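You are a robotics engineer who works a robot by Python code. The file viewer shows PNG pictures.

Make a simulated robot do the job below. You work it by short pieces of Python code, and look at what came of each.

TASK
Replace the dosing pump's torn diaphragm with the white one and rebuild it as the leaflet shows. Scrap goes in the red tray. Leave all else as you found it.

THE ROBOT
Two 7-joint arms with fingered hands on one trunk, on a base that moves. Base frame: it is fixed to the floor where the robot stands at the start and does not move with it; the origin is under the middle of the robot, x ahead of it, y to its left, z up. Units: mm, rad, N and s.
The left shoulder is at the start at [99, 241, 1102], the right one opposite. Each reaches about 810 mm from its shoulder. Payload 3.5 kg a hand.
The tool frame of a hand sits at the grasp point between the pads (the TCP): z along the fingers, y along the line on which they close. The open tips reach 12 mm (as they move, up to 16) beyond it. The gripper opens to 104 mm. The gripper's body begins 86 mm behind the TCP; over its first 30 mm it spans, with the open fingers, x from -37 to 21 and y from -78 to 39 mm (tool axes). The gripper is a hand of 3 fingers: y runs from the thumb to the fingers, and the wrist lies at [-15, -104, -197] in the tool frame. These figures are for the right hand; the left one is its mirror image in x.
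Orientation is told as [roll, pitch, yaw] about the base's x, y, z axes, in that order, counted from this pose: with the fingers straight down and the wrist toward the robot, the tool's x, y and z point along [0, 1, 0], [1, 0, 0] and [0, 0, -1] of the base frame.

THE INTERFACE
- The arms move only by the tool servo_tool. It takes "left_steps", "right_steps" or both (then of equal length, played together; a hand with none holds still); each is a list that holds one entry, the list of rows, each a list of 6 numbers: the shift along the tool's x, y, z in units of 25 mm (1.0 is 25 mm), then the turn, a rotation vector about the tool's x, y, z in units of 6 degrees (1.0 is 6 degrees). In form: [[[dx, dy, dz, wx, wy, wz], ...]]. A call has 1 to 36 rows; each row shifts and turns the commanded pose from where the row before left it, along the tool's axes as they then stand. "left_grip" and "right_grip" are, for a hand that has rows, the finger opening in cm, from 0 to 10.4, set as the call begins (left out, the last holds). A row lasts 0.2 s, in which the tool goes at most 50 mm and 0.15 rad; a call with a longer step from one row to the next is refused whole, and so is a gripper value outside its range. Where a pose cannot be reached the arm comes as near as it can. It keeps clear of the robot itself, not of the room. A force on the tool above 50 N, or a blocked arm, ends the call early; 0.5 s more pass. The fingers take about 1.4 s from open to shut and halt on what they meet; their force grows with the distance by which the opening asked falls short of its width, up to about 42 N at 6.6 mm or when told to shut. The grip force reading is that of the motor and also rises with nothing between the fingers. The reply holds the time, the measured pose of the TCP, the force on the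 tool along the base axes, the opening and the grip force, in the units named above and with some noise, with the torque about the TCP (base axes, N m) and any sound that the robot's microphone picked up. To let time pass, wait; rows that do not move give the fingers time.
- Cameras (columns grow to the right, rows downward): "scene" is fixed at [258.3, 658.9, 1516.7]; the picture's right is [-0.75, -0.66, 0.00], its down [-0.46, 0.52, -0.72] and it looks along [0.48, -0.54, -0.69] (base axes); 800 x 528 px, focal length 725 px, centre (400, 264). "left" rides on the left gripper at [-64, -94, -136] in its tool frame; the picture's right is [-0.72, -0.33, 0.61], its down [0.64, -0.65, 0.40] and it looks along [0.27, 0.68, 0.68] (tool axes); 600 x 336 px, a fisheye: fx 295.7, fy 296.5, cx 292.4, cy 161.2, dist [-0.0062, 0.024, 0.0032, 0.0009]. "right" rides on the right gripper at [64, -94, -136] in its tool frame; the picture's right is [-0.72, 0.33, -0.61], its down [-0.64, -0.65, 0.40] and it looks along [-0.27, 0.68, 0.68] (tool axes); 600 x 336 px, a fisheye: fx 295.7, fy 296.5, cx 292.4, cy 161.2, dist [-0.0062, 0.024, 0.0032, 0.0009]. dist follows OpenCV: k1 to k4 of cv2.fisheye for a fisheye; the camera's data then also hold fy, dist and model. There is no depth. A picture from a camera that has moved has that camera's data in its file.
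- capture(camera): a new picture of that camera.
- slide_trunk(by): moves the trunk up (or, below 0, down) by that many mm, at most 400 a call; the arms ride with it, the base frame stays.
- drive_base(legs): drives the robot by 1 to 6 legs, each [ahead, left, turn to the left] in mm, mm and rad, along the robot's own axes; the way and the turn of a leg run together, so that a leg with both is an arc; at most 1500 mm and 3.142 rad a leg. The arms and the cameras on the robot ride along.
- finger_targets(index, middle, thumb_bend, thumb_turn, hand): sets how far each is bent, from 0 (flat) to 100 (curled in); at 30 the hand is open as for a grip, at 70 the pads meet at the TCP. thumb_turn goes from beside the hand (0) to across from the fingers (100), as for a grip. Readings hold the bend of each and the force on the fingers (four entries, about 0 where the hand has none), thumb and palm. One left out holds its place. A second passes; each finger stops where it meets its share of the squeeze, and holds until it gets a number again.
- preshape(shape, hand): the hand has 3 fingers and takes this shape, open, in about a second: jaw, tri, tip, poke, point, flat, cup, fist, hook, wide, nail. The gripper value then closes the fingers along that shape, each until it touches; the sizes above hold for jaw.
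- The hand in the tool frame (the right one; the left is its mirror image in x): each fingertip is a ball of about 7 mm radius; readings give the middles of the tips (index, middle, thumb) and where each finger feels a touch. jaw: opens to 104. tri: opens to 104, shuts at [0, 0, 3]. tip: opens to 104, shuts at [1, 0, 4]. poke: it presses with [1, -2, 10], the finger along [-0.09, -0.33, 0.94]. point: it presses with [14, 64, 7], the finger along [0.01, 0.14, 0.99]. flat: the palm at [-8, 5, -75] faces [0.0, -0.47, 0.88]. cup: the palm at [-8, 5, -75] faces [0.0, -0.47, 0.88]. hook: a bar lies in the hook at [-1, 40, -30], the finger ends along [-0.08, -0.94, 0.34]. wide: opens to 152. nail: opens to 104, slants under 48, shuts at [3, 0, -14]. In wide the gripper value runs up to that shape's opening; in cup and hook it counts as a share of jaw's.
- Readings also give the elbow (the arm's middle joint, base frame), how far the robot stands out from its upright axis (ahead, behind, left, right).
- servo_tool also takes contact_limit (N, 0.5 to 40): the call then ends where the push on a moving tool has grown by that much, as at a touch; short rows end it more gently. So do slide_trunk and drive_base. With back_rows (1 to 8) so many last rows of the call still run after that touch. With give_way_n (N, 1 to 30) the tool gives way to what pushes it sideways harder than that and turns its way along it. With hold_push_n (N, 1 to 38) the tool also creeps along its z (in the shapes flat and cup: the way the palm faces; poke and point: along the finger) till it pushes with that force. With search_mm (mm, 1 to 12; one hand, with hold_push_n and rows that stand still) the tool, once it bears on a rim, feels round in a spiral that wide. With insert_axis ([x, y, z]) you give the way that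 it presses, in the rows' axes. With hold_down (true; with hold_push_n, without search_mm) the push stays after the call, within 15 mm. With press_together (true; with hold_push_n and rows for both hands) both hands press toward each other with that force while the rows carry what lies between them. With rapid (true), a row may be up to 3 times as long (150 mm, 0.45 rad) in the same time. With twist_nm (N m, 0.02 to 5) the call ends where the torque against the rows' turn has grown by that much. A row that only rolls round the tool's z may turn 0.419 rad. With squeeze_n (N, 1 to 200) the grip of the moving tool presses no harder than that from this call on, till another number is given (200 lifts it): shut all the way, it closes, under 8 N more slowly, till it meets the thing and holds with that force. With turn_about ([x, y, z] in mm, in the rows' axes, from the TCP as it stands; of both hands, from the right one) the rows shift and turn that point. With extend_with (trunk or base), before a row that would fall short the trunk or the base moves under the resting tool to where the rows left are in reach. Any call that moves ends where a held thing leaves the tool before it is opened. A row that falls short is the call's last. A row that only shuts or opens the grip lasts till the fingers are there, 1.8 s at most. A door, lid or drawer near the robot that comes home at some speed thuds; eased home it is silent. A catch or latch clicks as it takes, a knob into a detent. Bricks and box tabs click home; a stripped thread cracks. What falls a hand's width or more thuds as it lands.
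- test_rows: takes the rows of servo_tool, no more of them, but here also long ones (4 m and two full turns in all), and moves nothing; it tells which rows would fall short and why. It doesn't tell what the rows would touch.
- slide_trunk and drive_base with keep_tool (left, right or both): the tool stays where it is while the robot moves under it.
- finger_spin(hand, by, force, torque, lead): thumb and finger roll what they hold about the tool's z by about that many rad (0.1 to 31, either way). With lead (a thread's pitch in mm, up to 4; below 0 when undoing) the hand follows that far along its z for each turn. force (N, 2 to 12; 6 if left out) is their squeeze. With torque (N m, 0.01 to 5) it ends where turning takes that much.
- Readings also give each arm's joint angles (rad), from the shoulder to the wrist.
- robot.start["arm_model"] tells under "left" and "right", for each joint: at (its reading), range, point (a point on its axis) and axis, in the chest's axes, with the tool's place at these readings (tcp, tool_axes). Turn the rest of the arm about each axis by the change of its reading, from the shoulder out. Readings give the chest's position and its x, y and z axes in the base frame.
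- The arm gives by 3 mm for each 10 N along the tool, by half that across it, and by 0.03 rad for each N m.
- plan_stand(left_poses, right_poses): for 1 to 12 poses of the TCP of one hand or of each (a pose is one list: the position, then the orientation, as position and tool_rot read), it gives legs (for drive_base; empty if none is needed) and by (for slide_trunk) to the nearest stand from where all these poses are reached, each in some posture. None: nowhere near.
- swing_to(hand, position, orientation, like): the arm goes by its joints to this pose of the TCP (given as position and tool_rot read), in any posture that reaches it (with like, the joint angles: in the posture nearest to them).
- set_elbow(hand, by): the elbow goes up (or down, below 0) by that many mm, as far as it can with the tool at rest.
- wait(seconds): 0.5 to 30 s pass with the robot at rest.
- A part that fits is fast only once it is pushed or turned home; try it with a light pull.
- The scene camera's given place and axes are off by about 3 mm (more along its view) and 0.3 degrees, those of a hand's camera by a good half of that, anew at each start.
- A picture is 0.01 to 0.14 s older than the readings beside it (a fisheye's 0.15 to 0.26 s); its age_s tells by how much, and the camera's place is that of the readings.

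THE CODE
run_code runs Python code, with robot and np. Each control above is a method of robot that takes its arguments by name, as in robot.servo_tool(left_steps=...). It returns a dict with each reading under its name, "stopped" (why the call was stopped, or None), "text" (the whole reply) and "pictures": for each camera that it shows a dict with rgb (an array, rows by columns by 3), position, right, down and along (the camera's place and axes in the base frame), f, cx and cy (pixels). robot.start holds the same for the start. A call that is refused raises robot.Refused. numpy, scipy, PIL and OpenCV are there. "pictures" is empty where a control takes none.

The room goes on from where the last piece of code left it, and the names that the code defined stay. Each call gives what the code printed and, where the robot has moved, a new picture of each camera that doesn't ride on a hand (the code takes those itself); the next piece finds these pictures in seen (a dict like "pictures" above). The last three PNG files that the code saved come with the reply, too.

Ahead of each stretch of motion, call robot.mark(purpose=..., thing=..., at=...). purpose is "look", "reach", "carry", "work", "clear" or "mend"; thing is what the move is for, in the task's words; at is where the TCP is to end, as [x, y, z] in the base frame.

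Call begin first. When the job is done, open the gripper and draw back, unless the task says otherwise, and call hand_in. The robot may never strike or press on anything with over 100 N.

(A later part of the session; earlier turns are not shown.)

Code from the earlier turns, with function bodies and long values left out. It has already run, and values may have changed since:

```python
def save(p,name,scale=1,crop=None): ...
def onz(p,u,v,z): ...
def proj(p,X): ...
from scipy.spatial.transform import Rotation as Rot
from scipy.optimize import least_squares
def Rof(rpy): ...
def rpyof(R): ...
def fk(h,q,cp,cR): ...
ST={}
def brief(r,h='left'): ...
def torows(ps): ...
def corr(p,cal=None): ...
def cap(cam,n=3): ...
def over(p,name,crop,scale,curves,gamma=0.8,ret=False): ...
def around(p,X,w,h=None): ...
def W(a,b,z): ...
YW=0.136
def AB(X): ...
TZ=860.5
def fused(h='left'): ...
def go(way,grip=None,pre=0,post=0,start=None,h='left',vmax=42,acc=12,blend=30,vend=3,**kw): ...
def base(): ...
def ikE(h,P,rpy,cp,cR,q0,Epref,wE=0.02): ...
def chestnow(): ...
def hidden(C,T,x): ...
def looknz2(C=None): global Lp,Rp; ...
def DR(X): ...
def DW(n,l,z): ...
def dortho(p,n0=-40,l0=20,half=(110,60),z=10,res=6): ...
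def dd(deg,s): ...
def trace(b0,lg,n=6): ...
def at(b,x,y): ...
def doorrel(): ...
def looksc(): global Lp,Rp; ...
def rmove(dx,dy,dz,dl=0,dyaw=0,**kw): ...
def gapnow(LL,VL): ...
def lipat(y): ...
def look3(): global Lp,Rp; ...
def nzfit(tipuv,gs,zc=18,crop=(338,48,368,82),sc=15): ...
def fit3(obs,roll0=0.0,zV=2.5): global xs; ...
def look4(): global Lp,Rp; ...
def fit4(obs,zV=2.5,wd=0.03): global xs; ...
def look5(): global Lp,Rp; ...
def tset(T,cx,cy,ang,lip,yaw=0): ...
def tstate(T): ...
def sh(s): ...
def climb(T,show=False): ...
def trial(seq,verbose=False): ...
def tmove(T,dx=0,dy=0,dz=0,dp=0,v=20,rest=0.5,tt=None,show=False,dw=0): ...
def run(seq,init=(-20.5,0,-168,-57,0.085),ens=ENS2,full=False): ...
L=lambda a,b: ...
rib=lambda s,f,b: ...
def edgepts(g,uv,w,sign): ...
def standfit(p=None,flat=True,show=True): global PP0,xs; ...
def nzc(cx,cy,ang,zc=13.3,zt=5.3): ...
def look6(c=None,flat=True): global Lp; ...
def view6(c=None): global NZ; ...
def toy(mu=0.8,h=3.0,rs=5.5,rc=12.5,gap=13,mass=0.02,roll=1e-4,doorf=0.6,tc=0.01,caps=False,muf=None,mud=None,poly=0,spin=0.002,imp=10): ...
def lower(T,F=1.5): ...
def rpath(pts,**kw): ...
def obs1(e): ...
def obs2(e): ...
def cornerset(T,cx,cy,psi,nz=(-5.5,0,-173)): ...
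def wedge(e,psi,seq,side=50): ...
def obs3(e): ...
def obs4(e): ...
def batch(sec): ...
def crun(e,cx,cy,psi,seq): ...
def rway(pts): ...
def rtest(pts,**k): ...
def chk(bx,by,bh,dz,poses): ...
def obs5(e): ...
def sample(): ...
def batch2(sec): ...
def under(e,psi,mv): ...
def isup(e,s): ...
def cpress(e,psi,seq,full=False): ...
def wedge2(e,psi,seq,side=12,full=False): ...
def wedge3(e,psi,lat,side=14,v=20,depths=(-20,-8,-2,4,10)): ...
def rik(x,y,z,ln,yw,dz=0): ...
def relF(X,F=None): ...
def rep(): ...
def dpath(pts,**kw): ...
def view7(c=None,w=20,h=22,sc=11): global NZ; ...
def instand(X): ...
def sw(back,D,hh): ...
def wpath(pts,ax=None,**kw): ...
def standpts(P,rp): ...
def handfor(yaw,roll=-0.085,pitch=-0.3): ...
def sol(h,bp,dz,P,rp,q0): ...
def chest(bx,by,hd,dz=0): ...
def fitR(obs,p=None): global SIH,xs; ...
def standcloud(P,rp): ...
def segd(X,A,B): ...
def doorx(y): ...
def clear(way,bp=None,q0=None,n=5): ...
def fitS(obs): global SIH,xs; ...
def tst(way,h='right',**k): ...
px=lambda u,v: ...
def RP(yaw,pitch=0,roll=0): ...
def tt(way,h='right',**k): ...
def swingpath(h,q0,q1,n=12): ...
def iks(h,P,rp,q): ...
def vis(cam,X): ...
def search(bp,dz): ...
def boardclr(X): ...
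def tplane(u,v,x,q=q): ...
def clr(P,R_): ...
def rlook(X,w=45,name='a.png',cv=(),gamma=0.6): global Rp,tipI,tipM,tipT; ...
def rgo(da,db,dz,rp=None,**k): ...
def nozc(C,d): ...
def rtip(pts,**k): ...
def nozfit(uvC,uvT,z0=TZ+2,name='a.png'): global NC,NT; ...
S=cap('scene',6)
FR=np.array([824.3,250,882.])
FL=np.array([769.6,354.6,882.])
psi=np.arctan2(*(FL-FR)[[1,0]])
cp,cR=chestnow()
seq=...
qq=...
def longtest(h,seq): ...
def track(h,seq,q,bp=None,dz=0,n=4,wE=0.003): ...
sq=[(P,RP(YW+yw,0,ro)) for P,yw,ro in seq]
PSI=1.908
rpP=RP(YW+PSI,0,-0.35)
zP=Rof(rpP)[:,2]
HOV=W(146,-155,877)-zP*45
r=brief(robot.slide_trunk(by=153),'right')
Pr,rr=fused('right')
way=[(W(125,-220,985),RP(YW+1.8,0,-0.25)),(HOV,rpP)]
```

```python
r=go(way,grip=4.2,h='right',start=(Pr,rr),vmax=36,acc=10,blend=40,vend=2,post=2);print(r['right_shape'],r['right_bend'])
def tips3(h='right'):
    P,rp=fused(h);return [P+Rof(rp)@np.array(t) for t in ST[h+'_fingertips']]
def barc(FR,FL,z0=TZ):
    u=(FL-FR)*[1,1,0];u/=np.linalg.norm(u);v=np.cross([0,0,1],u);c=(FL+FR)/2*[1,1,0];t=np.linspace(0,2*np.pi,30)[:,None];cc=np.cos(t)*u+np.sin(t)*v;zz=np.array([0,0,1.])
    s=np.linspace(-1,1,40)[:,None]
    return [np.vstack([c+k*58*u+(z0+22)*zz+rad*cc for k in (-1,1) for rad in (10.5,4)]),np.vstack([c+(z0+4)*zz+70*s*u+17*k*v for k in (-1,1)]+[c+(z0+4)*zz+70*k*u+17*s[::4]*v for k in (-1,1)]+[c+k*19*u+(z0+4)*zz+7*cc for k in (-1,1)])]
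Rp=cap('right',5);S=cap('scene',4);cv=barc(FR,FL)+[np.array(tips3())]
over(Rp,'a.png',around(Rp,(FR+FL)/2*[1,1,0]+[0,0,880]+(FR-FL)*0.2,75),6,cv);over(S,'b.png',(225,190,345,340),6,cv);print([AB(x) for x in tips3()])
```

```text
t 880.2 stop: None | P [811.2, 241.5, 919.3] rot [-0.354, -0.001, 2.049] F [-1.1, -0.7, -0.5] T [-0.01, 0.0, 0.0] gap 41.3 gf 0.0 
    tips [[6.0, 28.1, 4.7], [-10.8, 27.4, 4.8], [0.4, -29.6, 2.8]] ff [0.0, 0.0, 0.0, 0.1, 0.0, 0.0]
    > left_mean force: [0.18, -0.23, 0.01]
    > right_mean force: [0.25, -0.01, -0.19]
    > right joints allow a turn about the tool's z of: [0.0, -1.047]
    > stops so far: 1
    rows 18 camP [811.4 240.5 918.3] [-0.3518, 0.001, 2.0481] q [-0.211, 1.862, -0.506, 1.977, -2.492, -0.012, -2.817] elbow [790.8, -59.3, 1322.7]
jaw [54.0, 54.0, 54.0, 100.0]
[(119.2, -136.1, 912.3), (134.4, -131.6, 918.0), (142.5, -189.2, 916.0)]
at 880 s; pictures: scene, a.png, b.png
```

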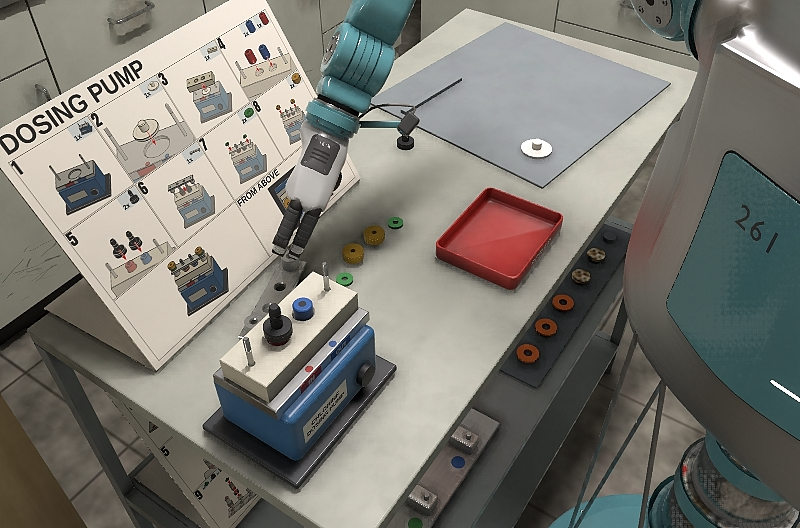

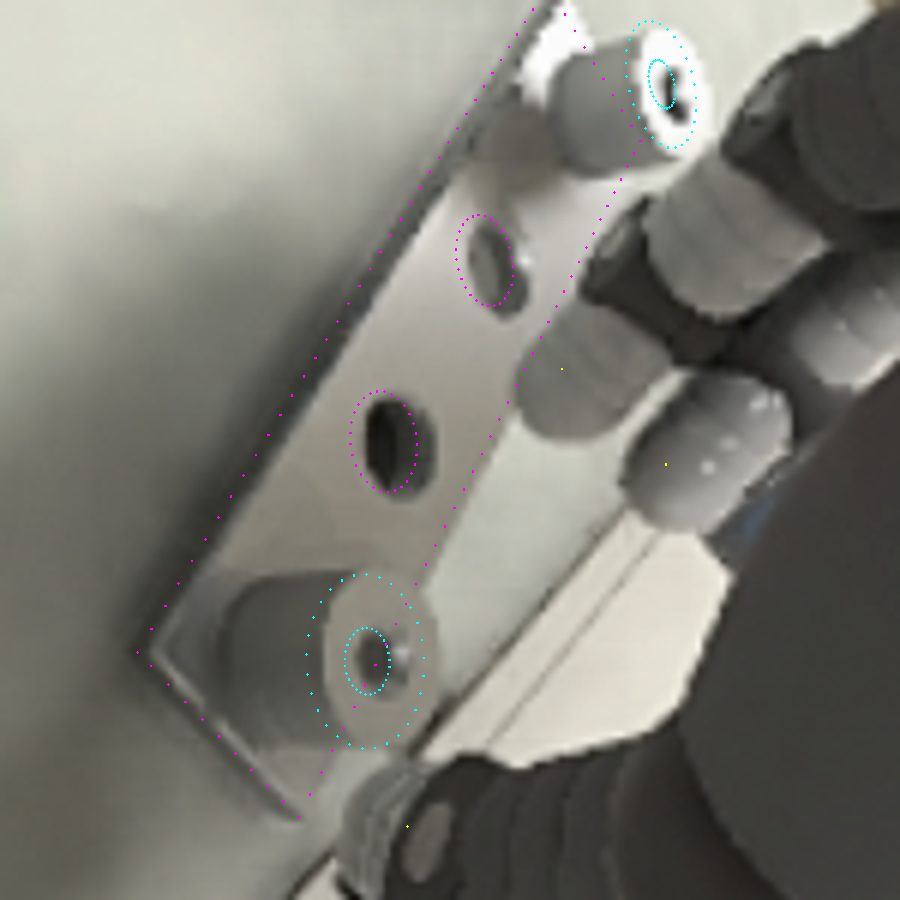

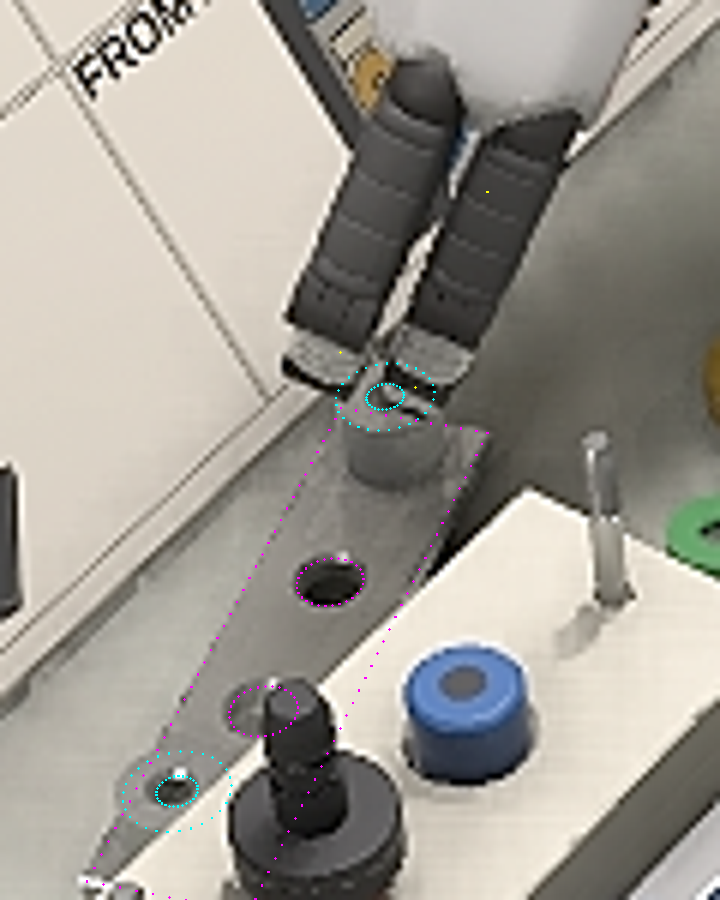

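```python
Pr,rr=fused('right');G=W(146.3,-155,877.3)-Rof(rpP)@[-1.5,-0.7,4.2]
r=go([(G,rpP)],h='right',start=(Pr,rr),vmax=8,acc=4,vend=1.5,post=2)
print([AB(x) for x in tips3()])
Rp=cap('right',5);S=cap('scene',4);cv=barc(FR,FL)+[np.array(tips3())]
over(Rp,'a.png',around(Rp,FR+(FL-FR)*0.1,60),7,cv);over(S,'b.png',(250,220,330,300),9,cv)
```

```text
t 882.1 stop: None | P [822.6, 250.0, 882.7] rot [-0.352, -0.002, 2.061] F [0.0, 0.1, -0.9] T [0.02, 0.0, -0.01] gap 41.3 gf 0.0 
    tips [[6.0, 28.1, 4.7], [-10.8, 27.4, 4.8], [0.4, -29.6, 2.8]] ff [0.1, 0.0, 0.1, 0.0, 0.0, 0.0]
    > left_mean force: [0.49, 0.06, 0.51]
    > right_mean force: [-0.19, 0.09, 0.32]
    > right joints allow a turn about the tool's z of: [0.0, -1.222]
    > stops so far: 1
    rows 7 camP [820.2 249.1 882.1] [-0.353, -0.0013, 2.0589] q [-0.599, 1.791, -0.159, 1.85, -2.525, -0.037, -2.833] elbow [800.9, -48.1, 1287.7]
[(130.2, -129.3, 876.0), (145.3, -124.6, 881.7), (154.0, -182.1, 879.6)]
at 882 s; pictures: scene, a.png, b.png
```

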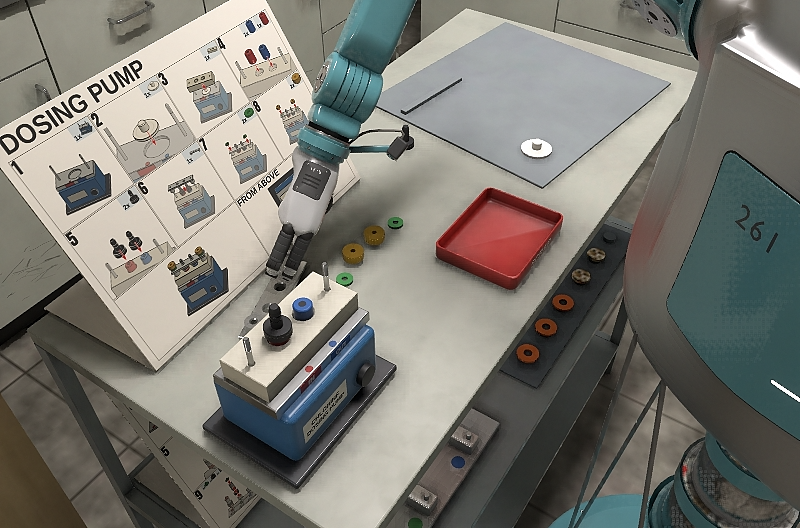

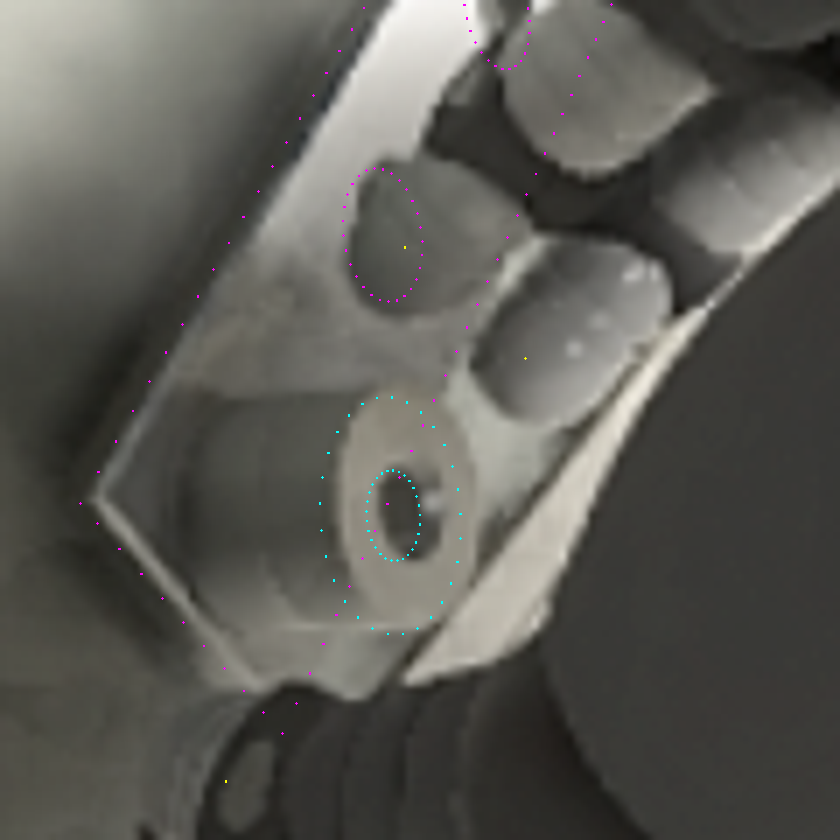

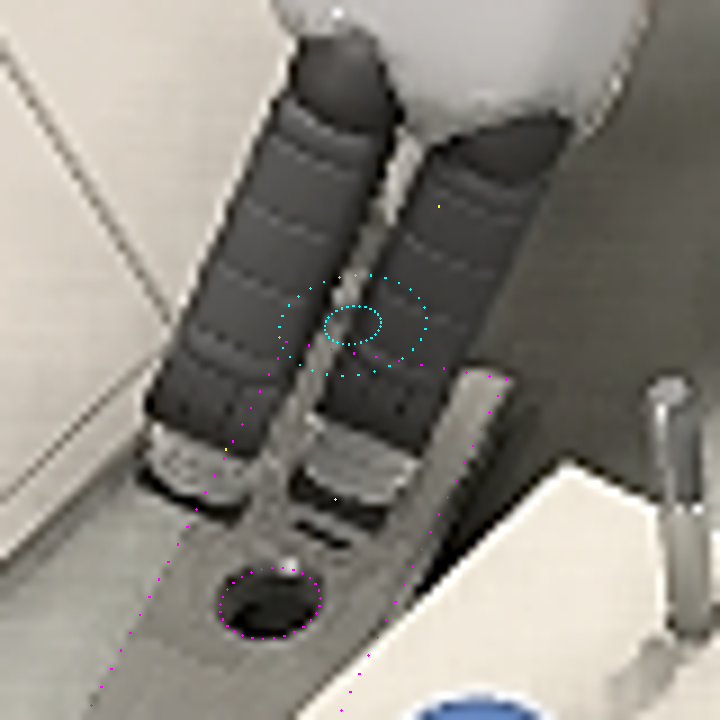

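```python
Pr,rr=fused('right')
r=go([(Pr+[0,0,-2.6],rr)],h='right',start=(Pr,rr),vmax=3,acc=4,vend=1.5)
r=brief(robot.servo_tool(right_steps=[[[0]*6]],right_grip=0,squeeze_n=30),'right')
r=brief(robot.wait(seconds=0.5),'right')
print([AB(x) for x in tips3()])
Rp=cap('right',5);S=cap('scene',4);cv=barc(FR,FL)+[np.array(tips3())]
over(Rp,'a.png',around(Rp,FR+(FL-FR)*0.1,60),7,cv);over(S,'b.png',(230,220,330,340),7,cv)
```

```text
t 882.7 stop: None | P [820.4, 250.0, 880.3] rot [-0.352, -0.004, 2.061] F [0.4, -0.6, 1.8] T [0.04, 0.03, 0.03] gap 41.3 gf 0.1 
    tips [[6.0, 28.1, 4.7], [-10.8, 27.4, 4.8], [0.4, -29.6, 2.8]] ff [1.9, 0.0, 0.0, 0.0, 0.0, 0.0]
    > right_touch: [[9.6, 29.0, 11.6], -, -]
    > right joints allow a turn about the tool's z of: [0.0, -1.222]
    > stops so far: 1
    rows 2 camP [821.7 249.6 880.9] [-0.3524, -0.002, 2.0585] q [-0.621, 1.784, -0.138, 1.845, -2.527, -0.035, -2.836] elbow [795.1, -50.4, 1283.0]
t 884.7 stop: None | P [820.8, 251.2, 879.3] rot [-0.352, -0.004, 2.059] F [-0.1, -0.7, 3.6] T [0.06, 0.1, -0.05] gap 13.5 gf 30.2 
    tips [[5.6, 13.3, 3.5], [-11.0, 13.4, 4.1], [2.1, -13.3, 1.8]] ff [20.0, 10.1, 0.0, 0.1, 25.2, 0.1]
    > left_mean force: [-0.04, 0.03, 0.17]
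    > right_mean force: [-0.28, 0.54, 2.78]
    > right_touch: [[5.2, 10.1, 5.6], [-9.5, 9.3, 2.5], [0.1, -9.0, 3.4]]
    > right joints allow a turn about the tool's z of: [0.0, -1.222]
    > stops so far: 1
t 885.2 stop: None | P [820.8, 251.2, 879.3] rot [-0.352, -0.004, 2.059] F [0.3, 0.8, 3.0] T [0.07, 0.04, -0.08] gap 13.5 gf 29.5 
    tips [[5.6, 13.3, 3.5], [-11.0, 13.4, 4.1], [2.1, -13.3, 1.8]] ff [19.8, 10.2, 0.1, 0.0, 25.2, 0.0]
    > left_mean force: [0.12, -0.04, 0.16]
    > right_mean force: [-0.66, -0.43, 3.83]
    > right_touch: [[5.0, 10.2, 5.1], [-9.6, 9.0, 2.9], [-0.4, -9.5, 2.3]]
    > stops so far: 1
[(134.5, -142.0, 874.0), (149.4, -136.6, 879.1), (146.0, -166.1, 876.7)]
at 885 s; pictures: scene, a.png, b.png
```

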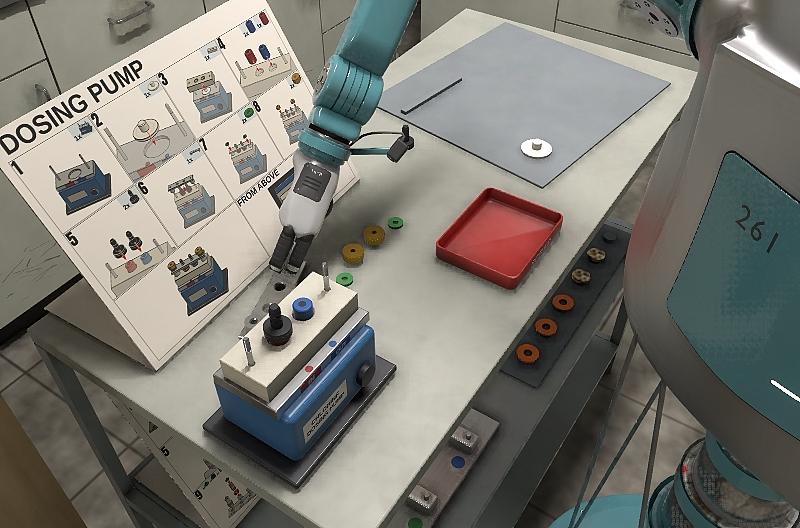

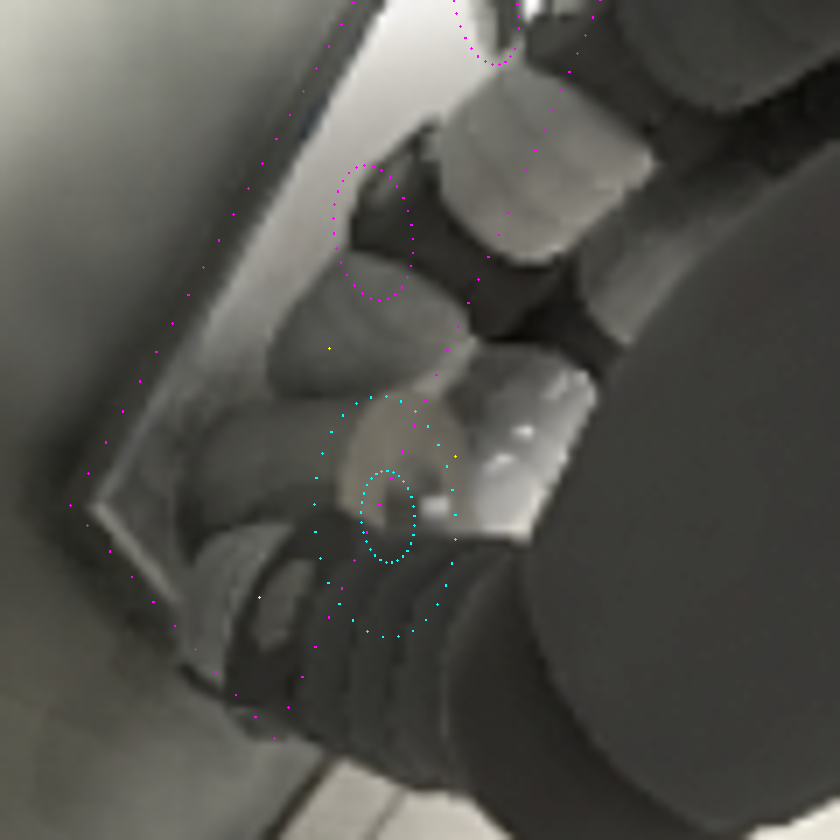

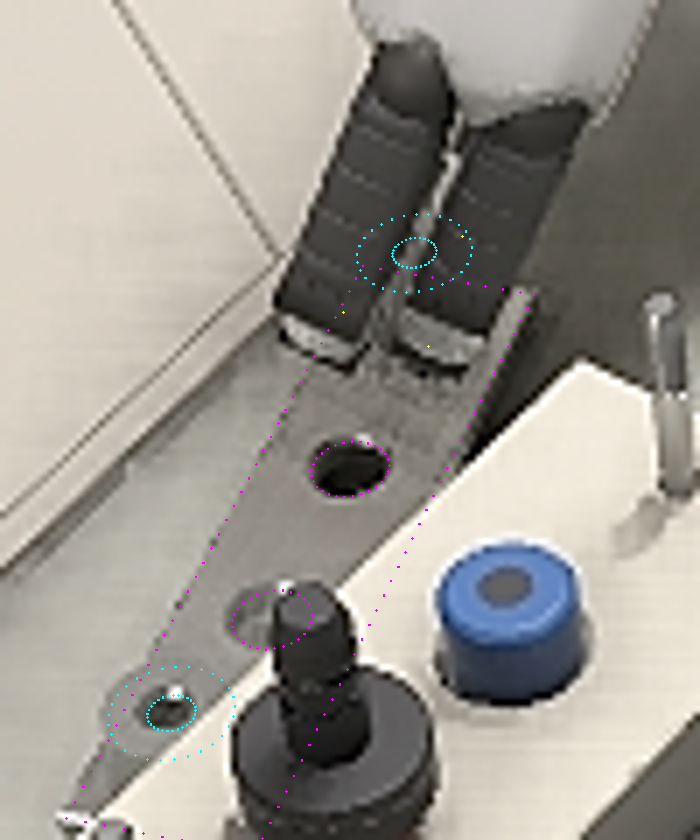

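```python
Pg,rg=fused('right');Pr,rr=Pg,rg
robot.mark(purpose='mend',thing='clamp bar',at=W(50,-390,882).tolist())
r=go([(Pr+[0,0,28],rr)],h='right',start=(Pr,rr),vmax=7,acc=3,vend=1.5,post=3)
Rp=cap('right',5);S=cap('scene',4);Pr,rr=fused('right');dz=Pr[2]-Pg[2];print(dz)
cv=barc(FR+Pr-Pg,FL+Pr-Pg,TZ+dz)
over(Rp,'a.png',around(Rp,(FR+FL)/2+[0,0,dz],75),6,cv);over(S,'b.png',(230,210,330,340),7,cv)
```

```text
t 887.0 stop: None | P [821.6, 249.6, 907.5] rot [-0.348, 0.002, 2.055] F [-1.1, 0.5, -1.6] T [-0.08, -0.02, 0.0] gap 11.4 gf 30.2 
    tips [[4.8, 7.9, 2.4], [-9.4, 16.8, 5.8], [-2.9, -11.3, 2.1]] ff [14.8, 19.2, 0.0, 0.1, 26.0, 0.1]
    > left_mean force: [-0.27, -0.16, -0.15]
    > right_mean force: [-0.28, 0.06, -2.7]
    > right_touch: [[1.2, 6.2, 6.3], [-8.7, 13.6, 3.9], [-3.9, -7.2, 3.1]]
    > right joints allow a turn about the tool's z of: [0.0, -1.222]
    > stops so far: 1
    rows 6 camP [821.4 249.2 905.8] [-0.349, 0.0024, 2.0574] q [-0.405, 1.864, -0.339, 1.902, -2.494, -0.049, -2.805] elbow [790.8, -44.6, 1313.0]
27.49720281237535
at 887 s; pictures: scene, a.png, b.png
```

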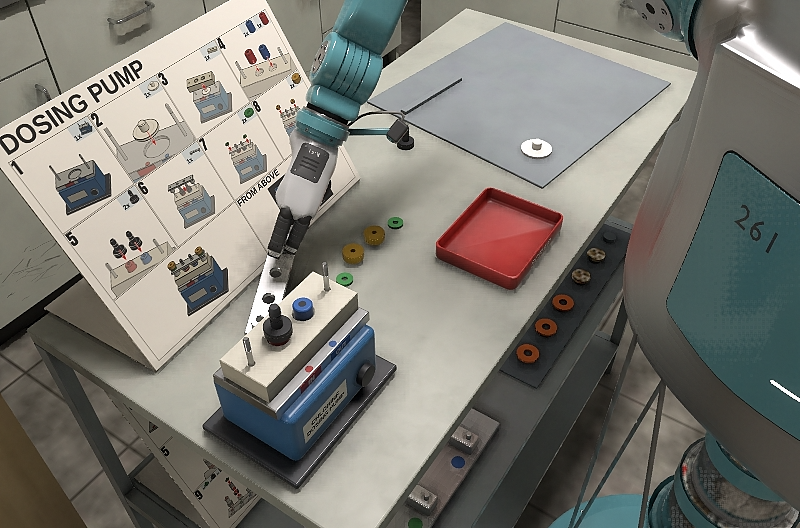

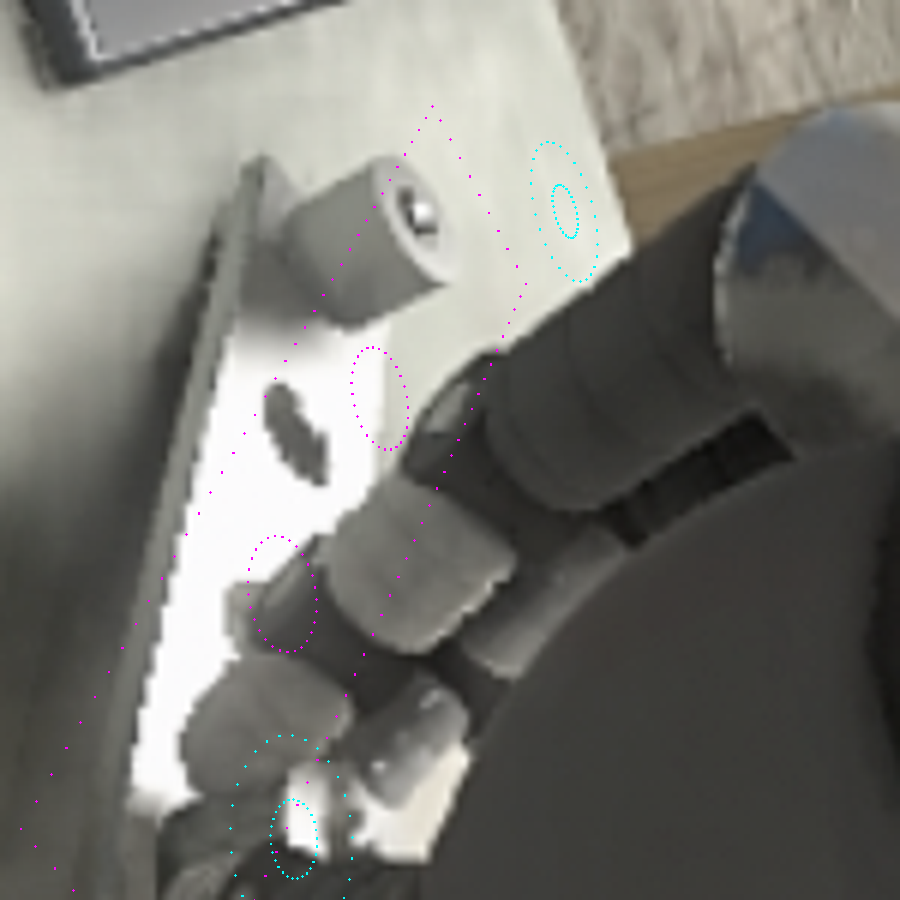

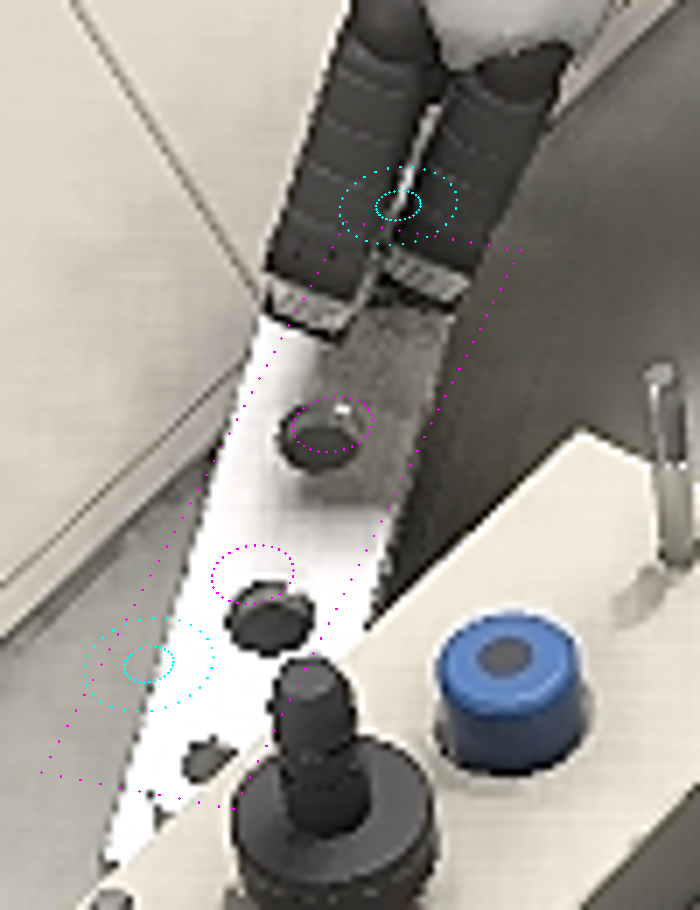

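```python
cr=around(Rp,(FR+FL)/2+[0,0,dz],75)
def barpt(x,p): return x[:3]+Rot.from_euler('xyz',x[3:6]).as_matrix()@np.array(p,float)
def barcv(x):
    t=np.linspace(0,2*np.pi,30);s=np.linspace(-1,1,40)
    A_=[[k*58+rad*np.cos(a),rad*np.sin(a),22] for k in (-1,1) for rad in (10.5,4) for a in t]
    B_=[[70*u,17*k,z] for k in (-1,1) for u in s for z in (0,4)]+[[70*k,17*u,4] for k in (-1,1) for u in s[::4]]+[[k*19+7*np.cos(a),7*np.sin(a),4] for k in (-1,1) for a in t]
    return [np.array([barpt(x,p) for p in A_]),np.array([barpt(x,p) for p in B_])]
def barfit(obs,x0,extra=None):
    def f(x):
        e=np.concatenate([proj(corr(p),barpt(x,b))[0]-uv for p,b,uv in obs]);return np.r_[e,extra(x) if extra else [],0.01*(x-x0)]
    s=least_squares(f,x0);x=s.x;print('centre',AB(x[:3]),'roll %.2f pitch %.2f yaw(rel) %.2f'%(x[3],x[4],x[5]-YW),'res',s.fun[:-6].round(1));print('corners',[AB(barpt(x,[70*i,17*j,0])) for i in (-1,1) for j in (-1,1)]);return x
RO=np.array([2.3,1.0])
tp=np.mean(tips3(),0)
obs=[(S,[-19,0,4],(230+322/7-.5,210+435/7-.5)),(S,[19,0,4],(230+270/7-.5,210+617/7-.5)),(S,[58,0,22],(230+205/7-.5,210+760/7-.5)),(Rp,[58,0,22],np.array([cr[0]+417/6-.5,cr[1]+212/6-.5])-RO),(Rp,[19,0,4],np.array([cr[0]+296/6-.5,cr[1]+432/6-.5])-RO),(Rp,[70,17,4],np.array([cr[0]+267/6-.5,cr[1]+158/6-.5])-RO)]
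xb=barfit(obs,np.r_[(FR+FL)/2*[1,1,0]+[0,0,880],0,0.2,YW+PSI])
over(Rp,'a.png',around(Rp,(FR+FL)/2+[0,0,dz]+(FR-FL)*0.2,95),5,barcv(xb));over(S,'b.png',(230,210,330,340),7,barcv(xb))
Rt=Rof(rr);print('foot in tool',[(Rt.T@(barpt(xb,[-58,0,z])-Pr)).round(1) for z in (4,13,22)])
```

```text
centre (130.6, -102.5, 878.3) roll -0.16 pitch 0.22 yaw(rel) 2.00 res [ 0.3  0.2  0.4  0.3  1.1  0.8  0.5  0.7  0.7  0.5 -0.  -0.2]
corners [(174.3, -156.8, 896.5), (144.4, -172.0, 891.2), (116.9, -33.0, 865.3), (87.0, -48.2, 860.0)]
foot in tool [array([-5.2, -2.1, 14.2]), array([-6.7, -0.3,  5.6]), array([-8.1,  1.6, -3.1])]
at 887 s; pictures: a.png, b.png
```

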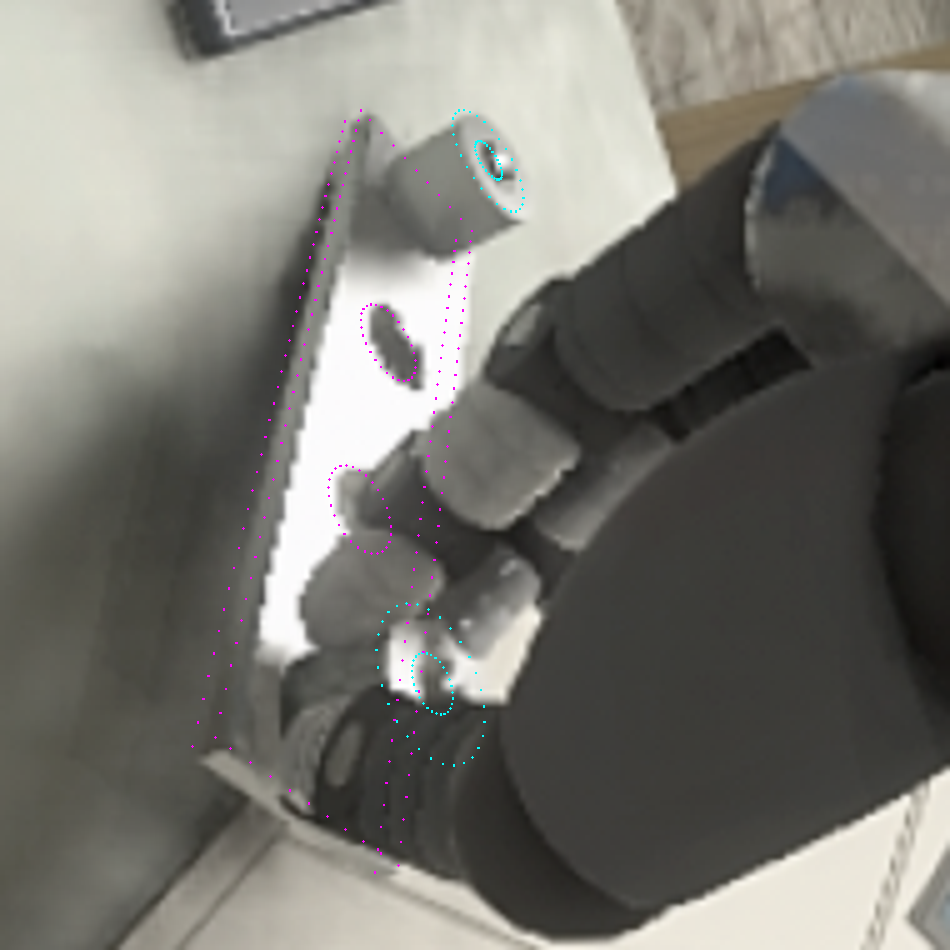

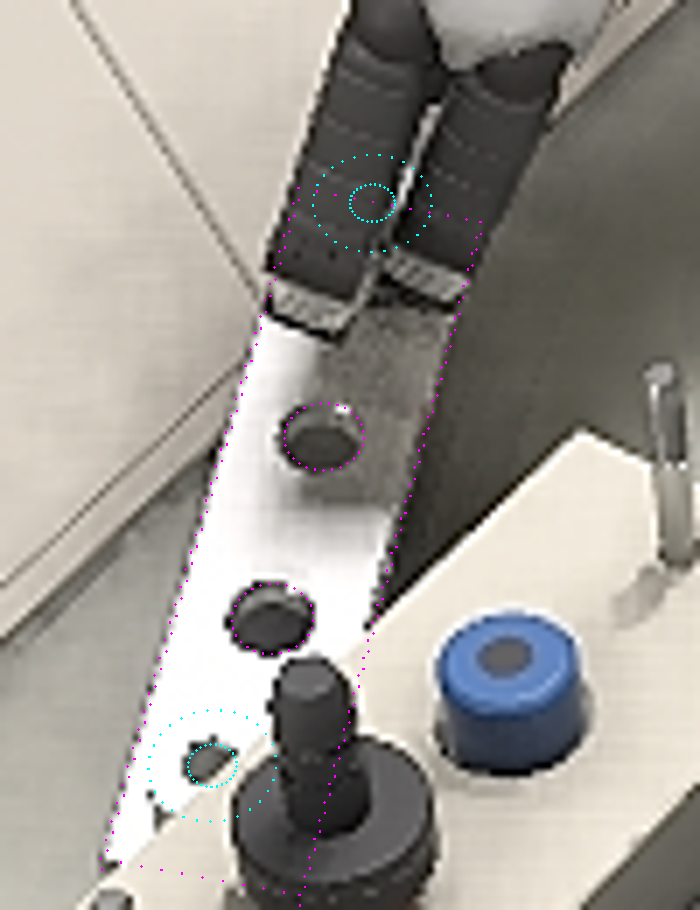

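```python
FOOT=np.array([-6.7,-0.3,5.0])
def fway(pts): return [(W(a,b,z)-Rof(RP(YW+yw,0,ro))@FOOT,RP(YW+yw,0,ro)) for a,b,z,yw,ro in pts]
print(AB(Pr+Rof(rr)@FOOT))
way=fway([(153,-190,891,1.72,-0.22),(150,-245,887,1.52,-0.12)])
r=go(way,h='right',start=(Pr,rr),vmax=12,acc=3,vend=1.5,post=2,squeeze_n=16,grip=0)
def barlook(w=95):
    global Rp,S,Pr,rr,cr,crs
    Rp=cap('right',5);S=cap('scene',4);Pr,rr=fused('right');Rt=Rof(rr)
    x=np.r_[Pr+Rt@BIH[0],Rot.from_matrix(Rt@BIH[1]).as_euler('xyz')]
    cr=around(Rp,(x[:3]+Pr)/2,w);crs=around(S,x[:3],65);print(cr,450/w,crs,7)
    over(Rp,'a.png',cr,450/w,barcv(x));over(S,'b.png',crs,7,barcv(x));return x
BIH=(Rt.T@(xb[:3]-Pr),Rt.T@Rot.from_euler('xyz',xb[3:6]).as_matrix())
x=barlook()
```

```text
(151.2, -152.1, 904.2)
t 887.8 stop: stopped in row 2 (right hand): the held thing left the tool; the commanded pose is now the measured one | P [821.1, 249.4, 907.5] rot [-0.351, 0.001, 2.057] F [-0.4, 0.0, 0.6] T [0.01, -0.01, 0.02] gap 0.0 gf 3.6 
    tips [[6.4, 6.6, 3.8], [-10.9, 6.3, 4.3], [0.1, -4.5, 2.3]] ff [0.0, 0.0, 0.0, 0.0, 0.1, 0.0]
    > right joints allow a turn about the tool's z of: [0.0, -1.222]
    > stops so far: 1
    > stopped in row 2 (right hand): the held thing left the tool; the commanded pose is now the measured one
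    rows 17 camP [820.3 249.3 908.2] [-0.3513, 0.0029, 2.0585] q [-0.398, 1.864, -0.346, 1.904, -2.496, -0.051, -2.805] elbow [792.2, -47.3, 1315.7]
(184, 94, 374, 284) 4.7368421052631575 (207, 220, 337, 350) 7
at 888 s; pictures: scene, a.png, b.png
```

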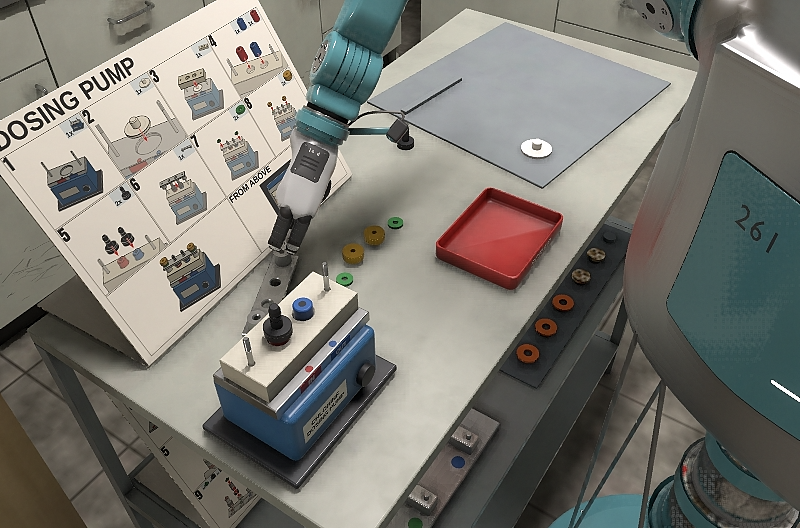

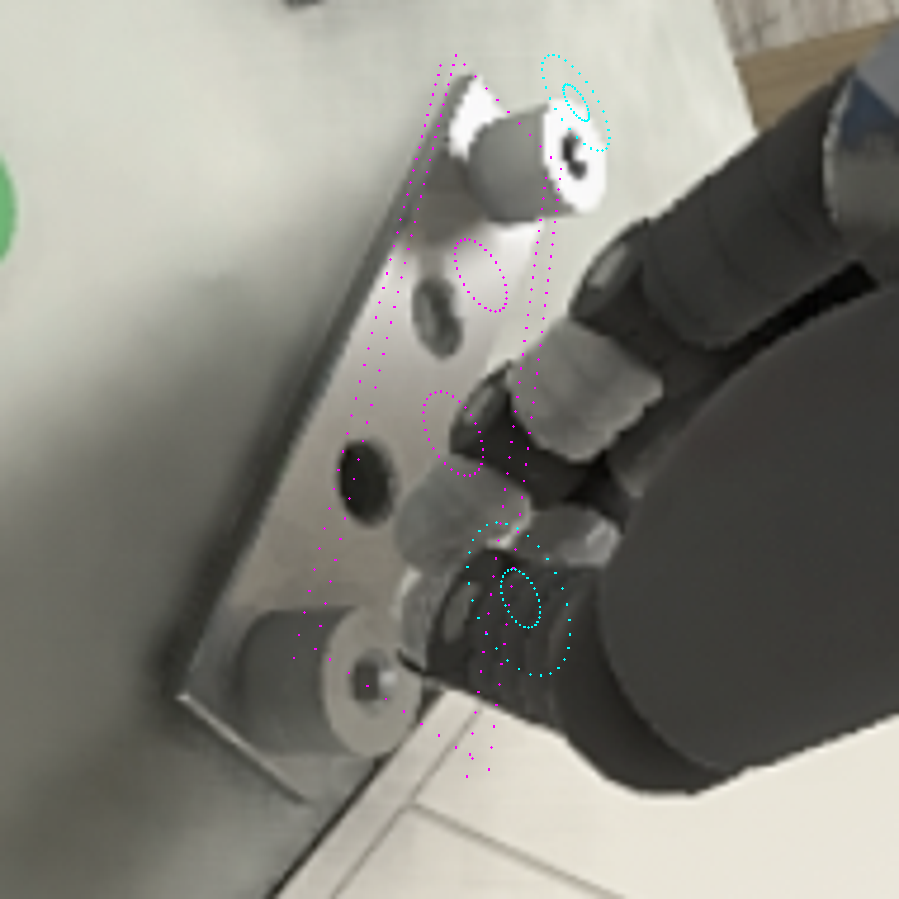

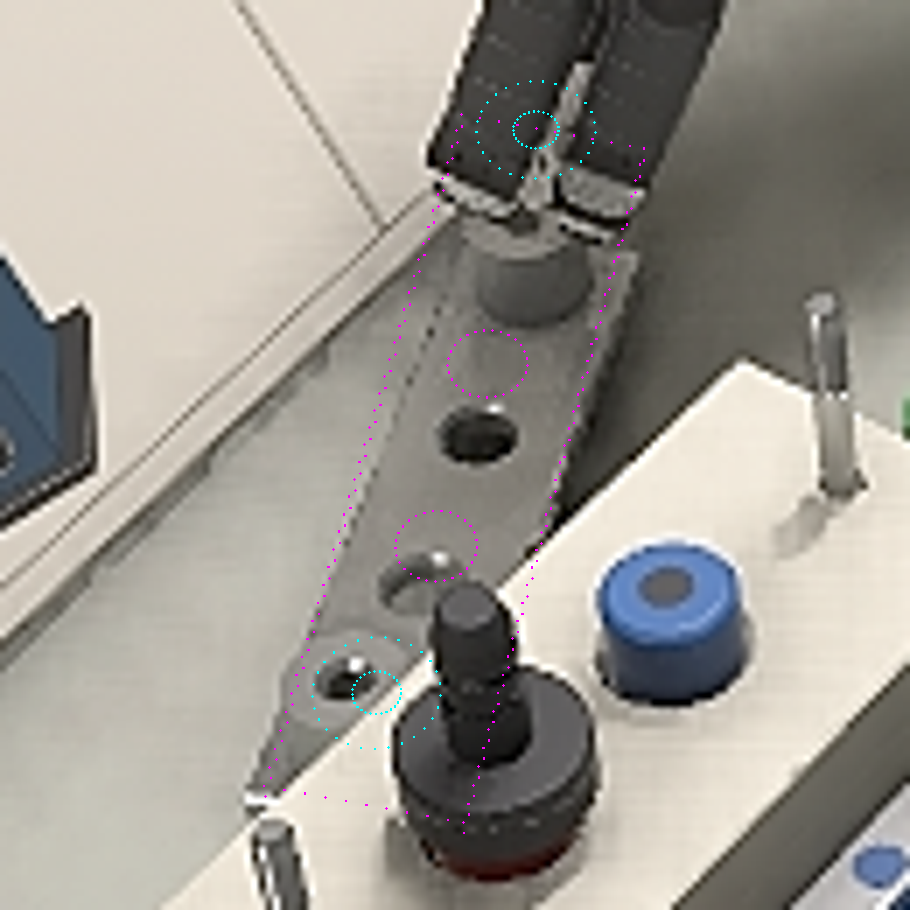

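```python
k=4.7368
obs=[(S,[-19,0,4],(207+478/7-.5,220+435/7-.5)),(S,[58,0,22],(207+345/7-.5,220+678/7-.5)),(Rp,[58,0,22],np.array([184+573/k-.5,94+157/k-.5])-RO),(Rp,[-58,0,22],np.array([184+374/k-.5,94+679/k-.5])-RO),(Rp,[-19,0,4],np.array([184+367/k-.5,94+482/k-.5])-RO),(Rp,[19,0,4],np.array([184+436/k-.5,94+316/k-.5])-RO)]
flat=lambda x:[(x[2]-TZ)*3,x[3]*300,x[4]*300]
xb=barfit(obs,np.r_[xb[:2],TZ,0,0,xb[5]],flat);print('bores',AB(barpt(xb,[-58,0,22])),AB(barpt(xb,[58,0,22])))
S=cap('scene',4);save(S,'s.png',4,(110,150,400,400))
print('VL',AB(onz(corr(S),150,366,TZ)),'VR',AB(onz(corr(S),351,175,TZ)),'before',AB(onz(corr(S),157,369,TZ)),AB(onz(corr(S),360,179,TZ)))
```

```text
centre (134.0, -101.5, 860.7) roll 0.00 pitch 0.00 yaw(rel) 2.02 res [ 0.3  1.1  0.2  1.7  0.8 -0.4 -1.   1.2 -0.1  0.1  0.6  0.1  0.5  0.   0.3]
corners [(179.5, -157.4, 860.7), (148.8, -172.0, 860.7), (119.2, -31.0, 860.6), (88.5, -45.6, 860.6)]
bores (158.9, -153.8, 882.7) (109.0, -49.1, 882.6)
VL (178.1, 59.7, 860.5) VR (198.7, -358.4, 860.5) before (168.1, 58.4, 860.5) (181.5, -357.7, 860.5)
at 888 s; pictures: s.png
```

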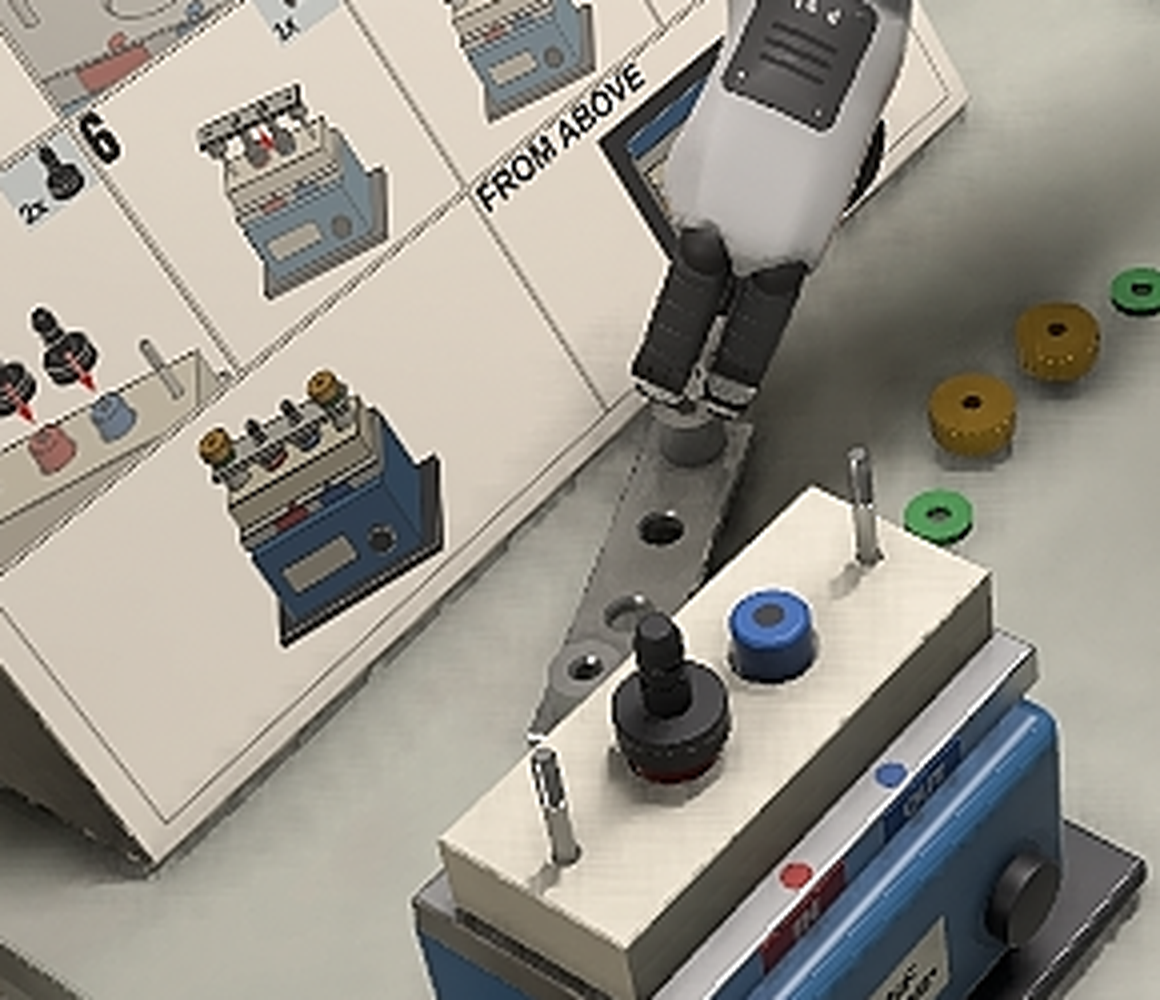

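```python
r=brief(robot.preshape(shape='poke',hand='right'),'right');print(r['right_bend'])
r=brief(robot.wait(seconds=0.5),'right');print(r['right_bend'])
rlook(barpt(xb,[-58,0,22]),w=60,cv=barcv(xb),gamma=0.8)
```

```text
t 889.4 stop: None | P [821.0, 249.3, 907.5] rot [-0.351, 0.001, 2.057] F [0.7, 0.2, -0.2] T [-0.01, 0.0, 0.02] gap 0.0 gf 0.0 
    tips [[1.2, 5.8, 5.0], [-9.6, -2.7, -44.7], [11.8, 1.2, -38.1]] ff [0.0, 0.0, 0.0, 0.0, 0.0, 0.0]
    > stops so far: 1
[66.0, 91.0, 100.0, 92.0]
t 889.9 stop: None | P [821.1, 249.4, 907.5] rot [-0.351, 0.001, 2.057] F [0.0, -0.7, 0.4] T [-0.01, -0.01, 0.0] gap 0.0 gf 0.1 
    tips [[1.7, 2.5, 2.2], [-9.0, -4.3, -47.2], [7.6, -2.4, -40.3]] ff [0.1, 0.1, 0.1, 0.0, 0.0, 0.0]
    > left_mean force: [-0.08, -0.16, 0.19]
    > right_mean force: [0.07, -0.21, 0.18]
    > stops so far: 1
[71.0, 93.0, 100.0, 100.0]
index (141.1, -152.4, 905.1) mid (136.8, -161.0, 955.2) thumb (123.8, -163.7, 943.0)
(199, 177, 319, 297) 7.5
at 890 s; pictures: scene, a.png, r.png
```

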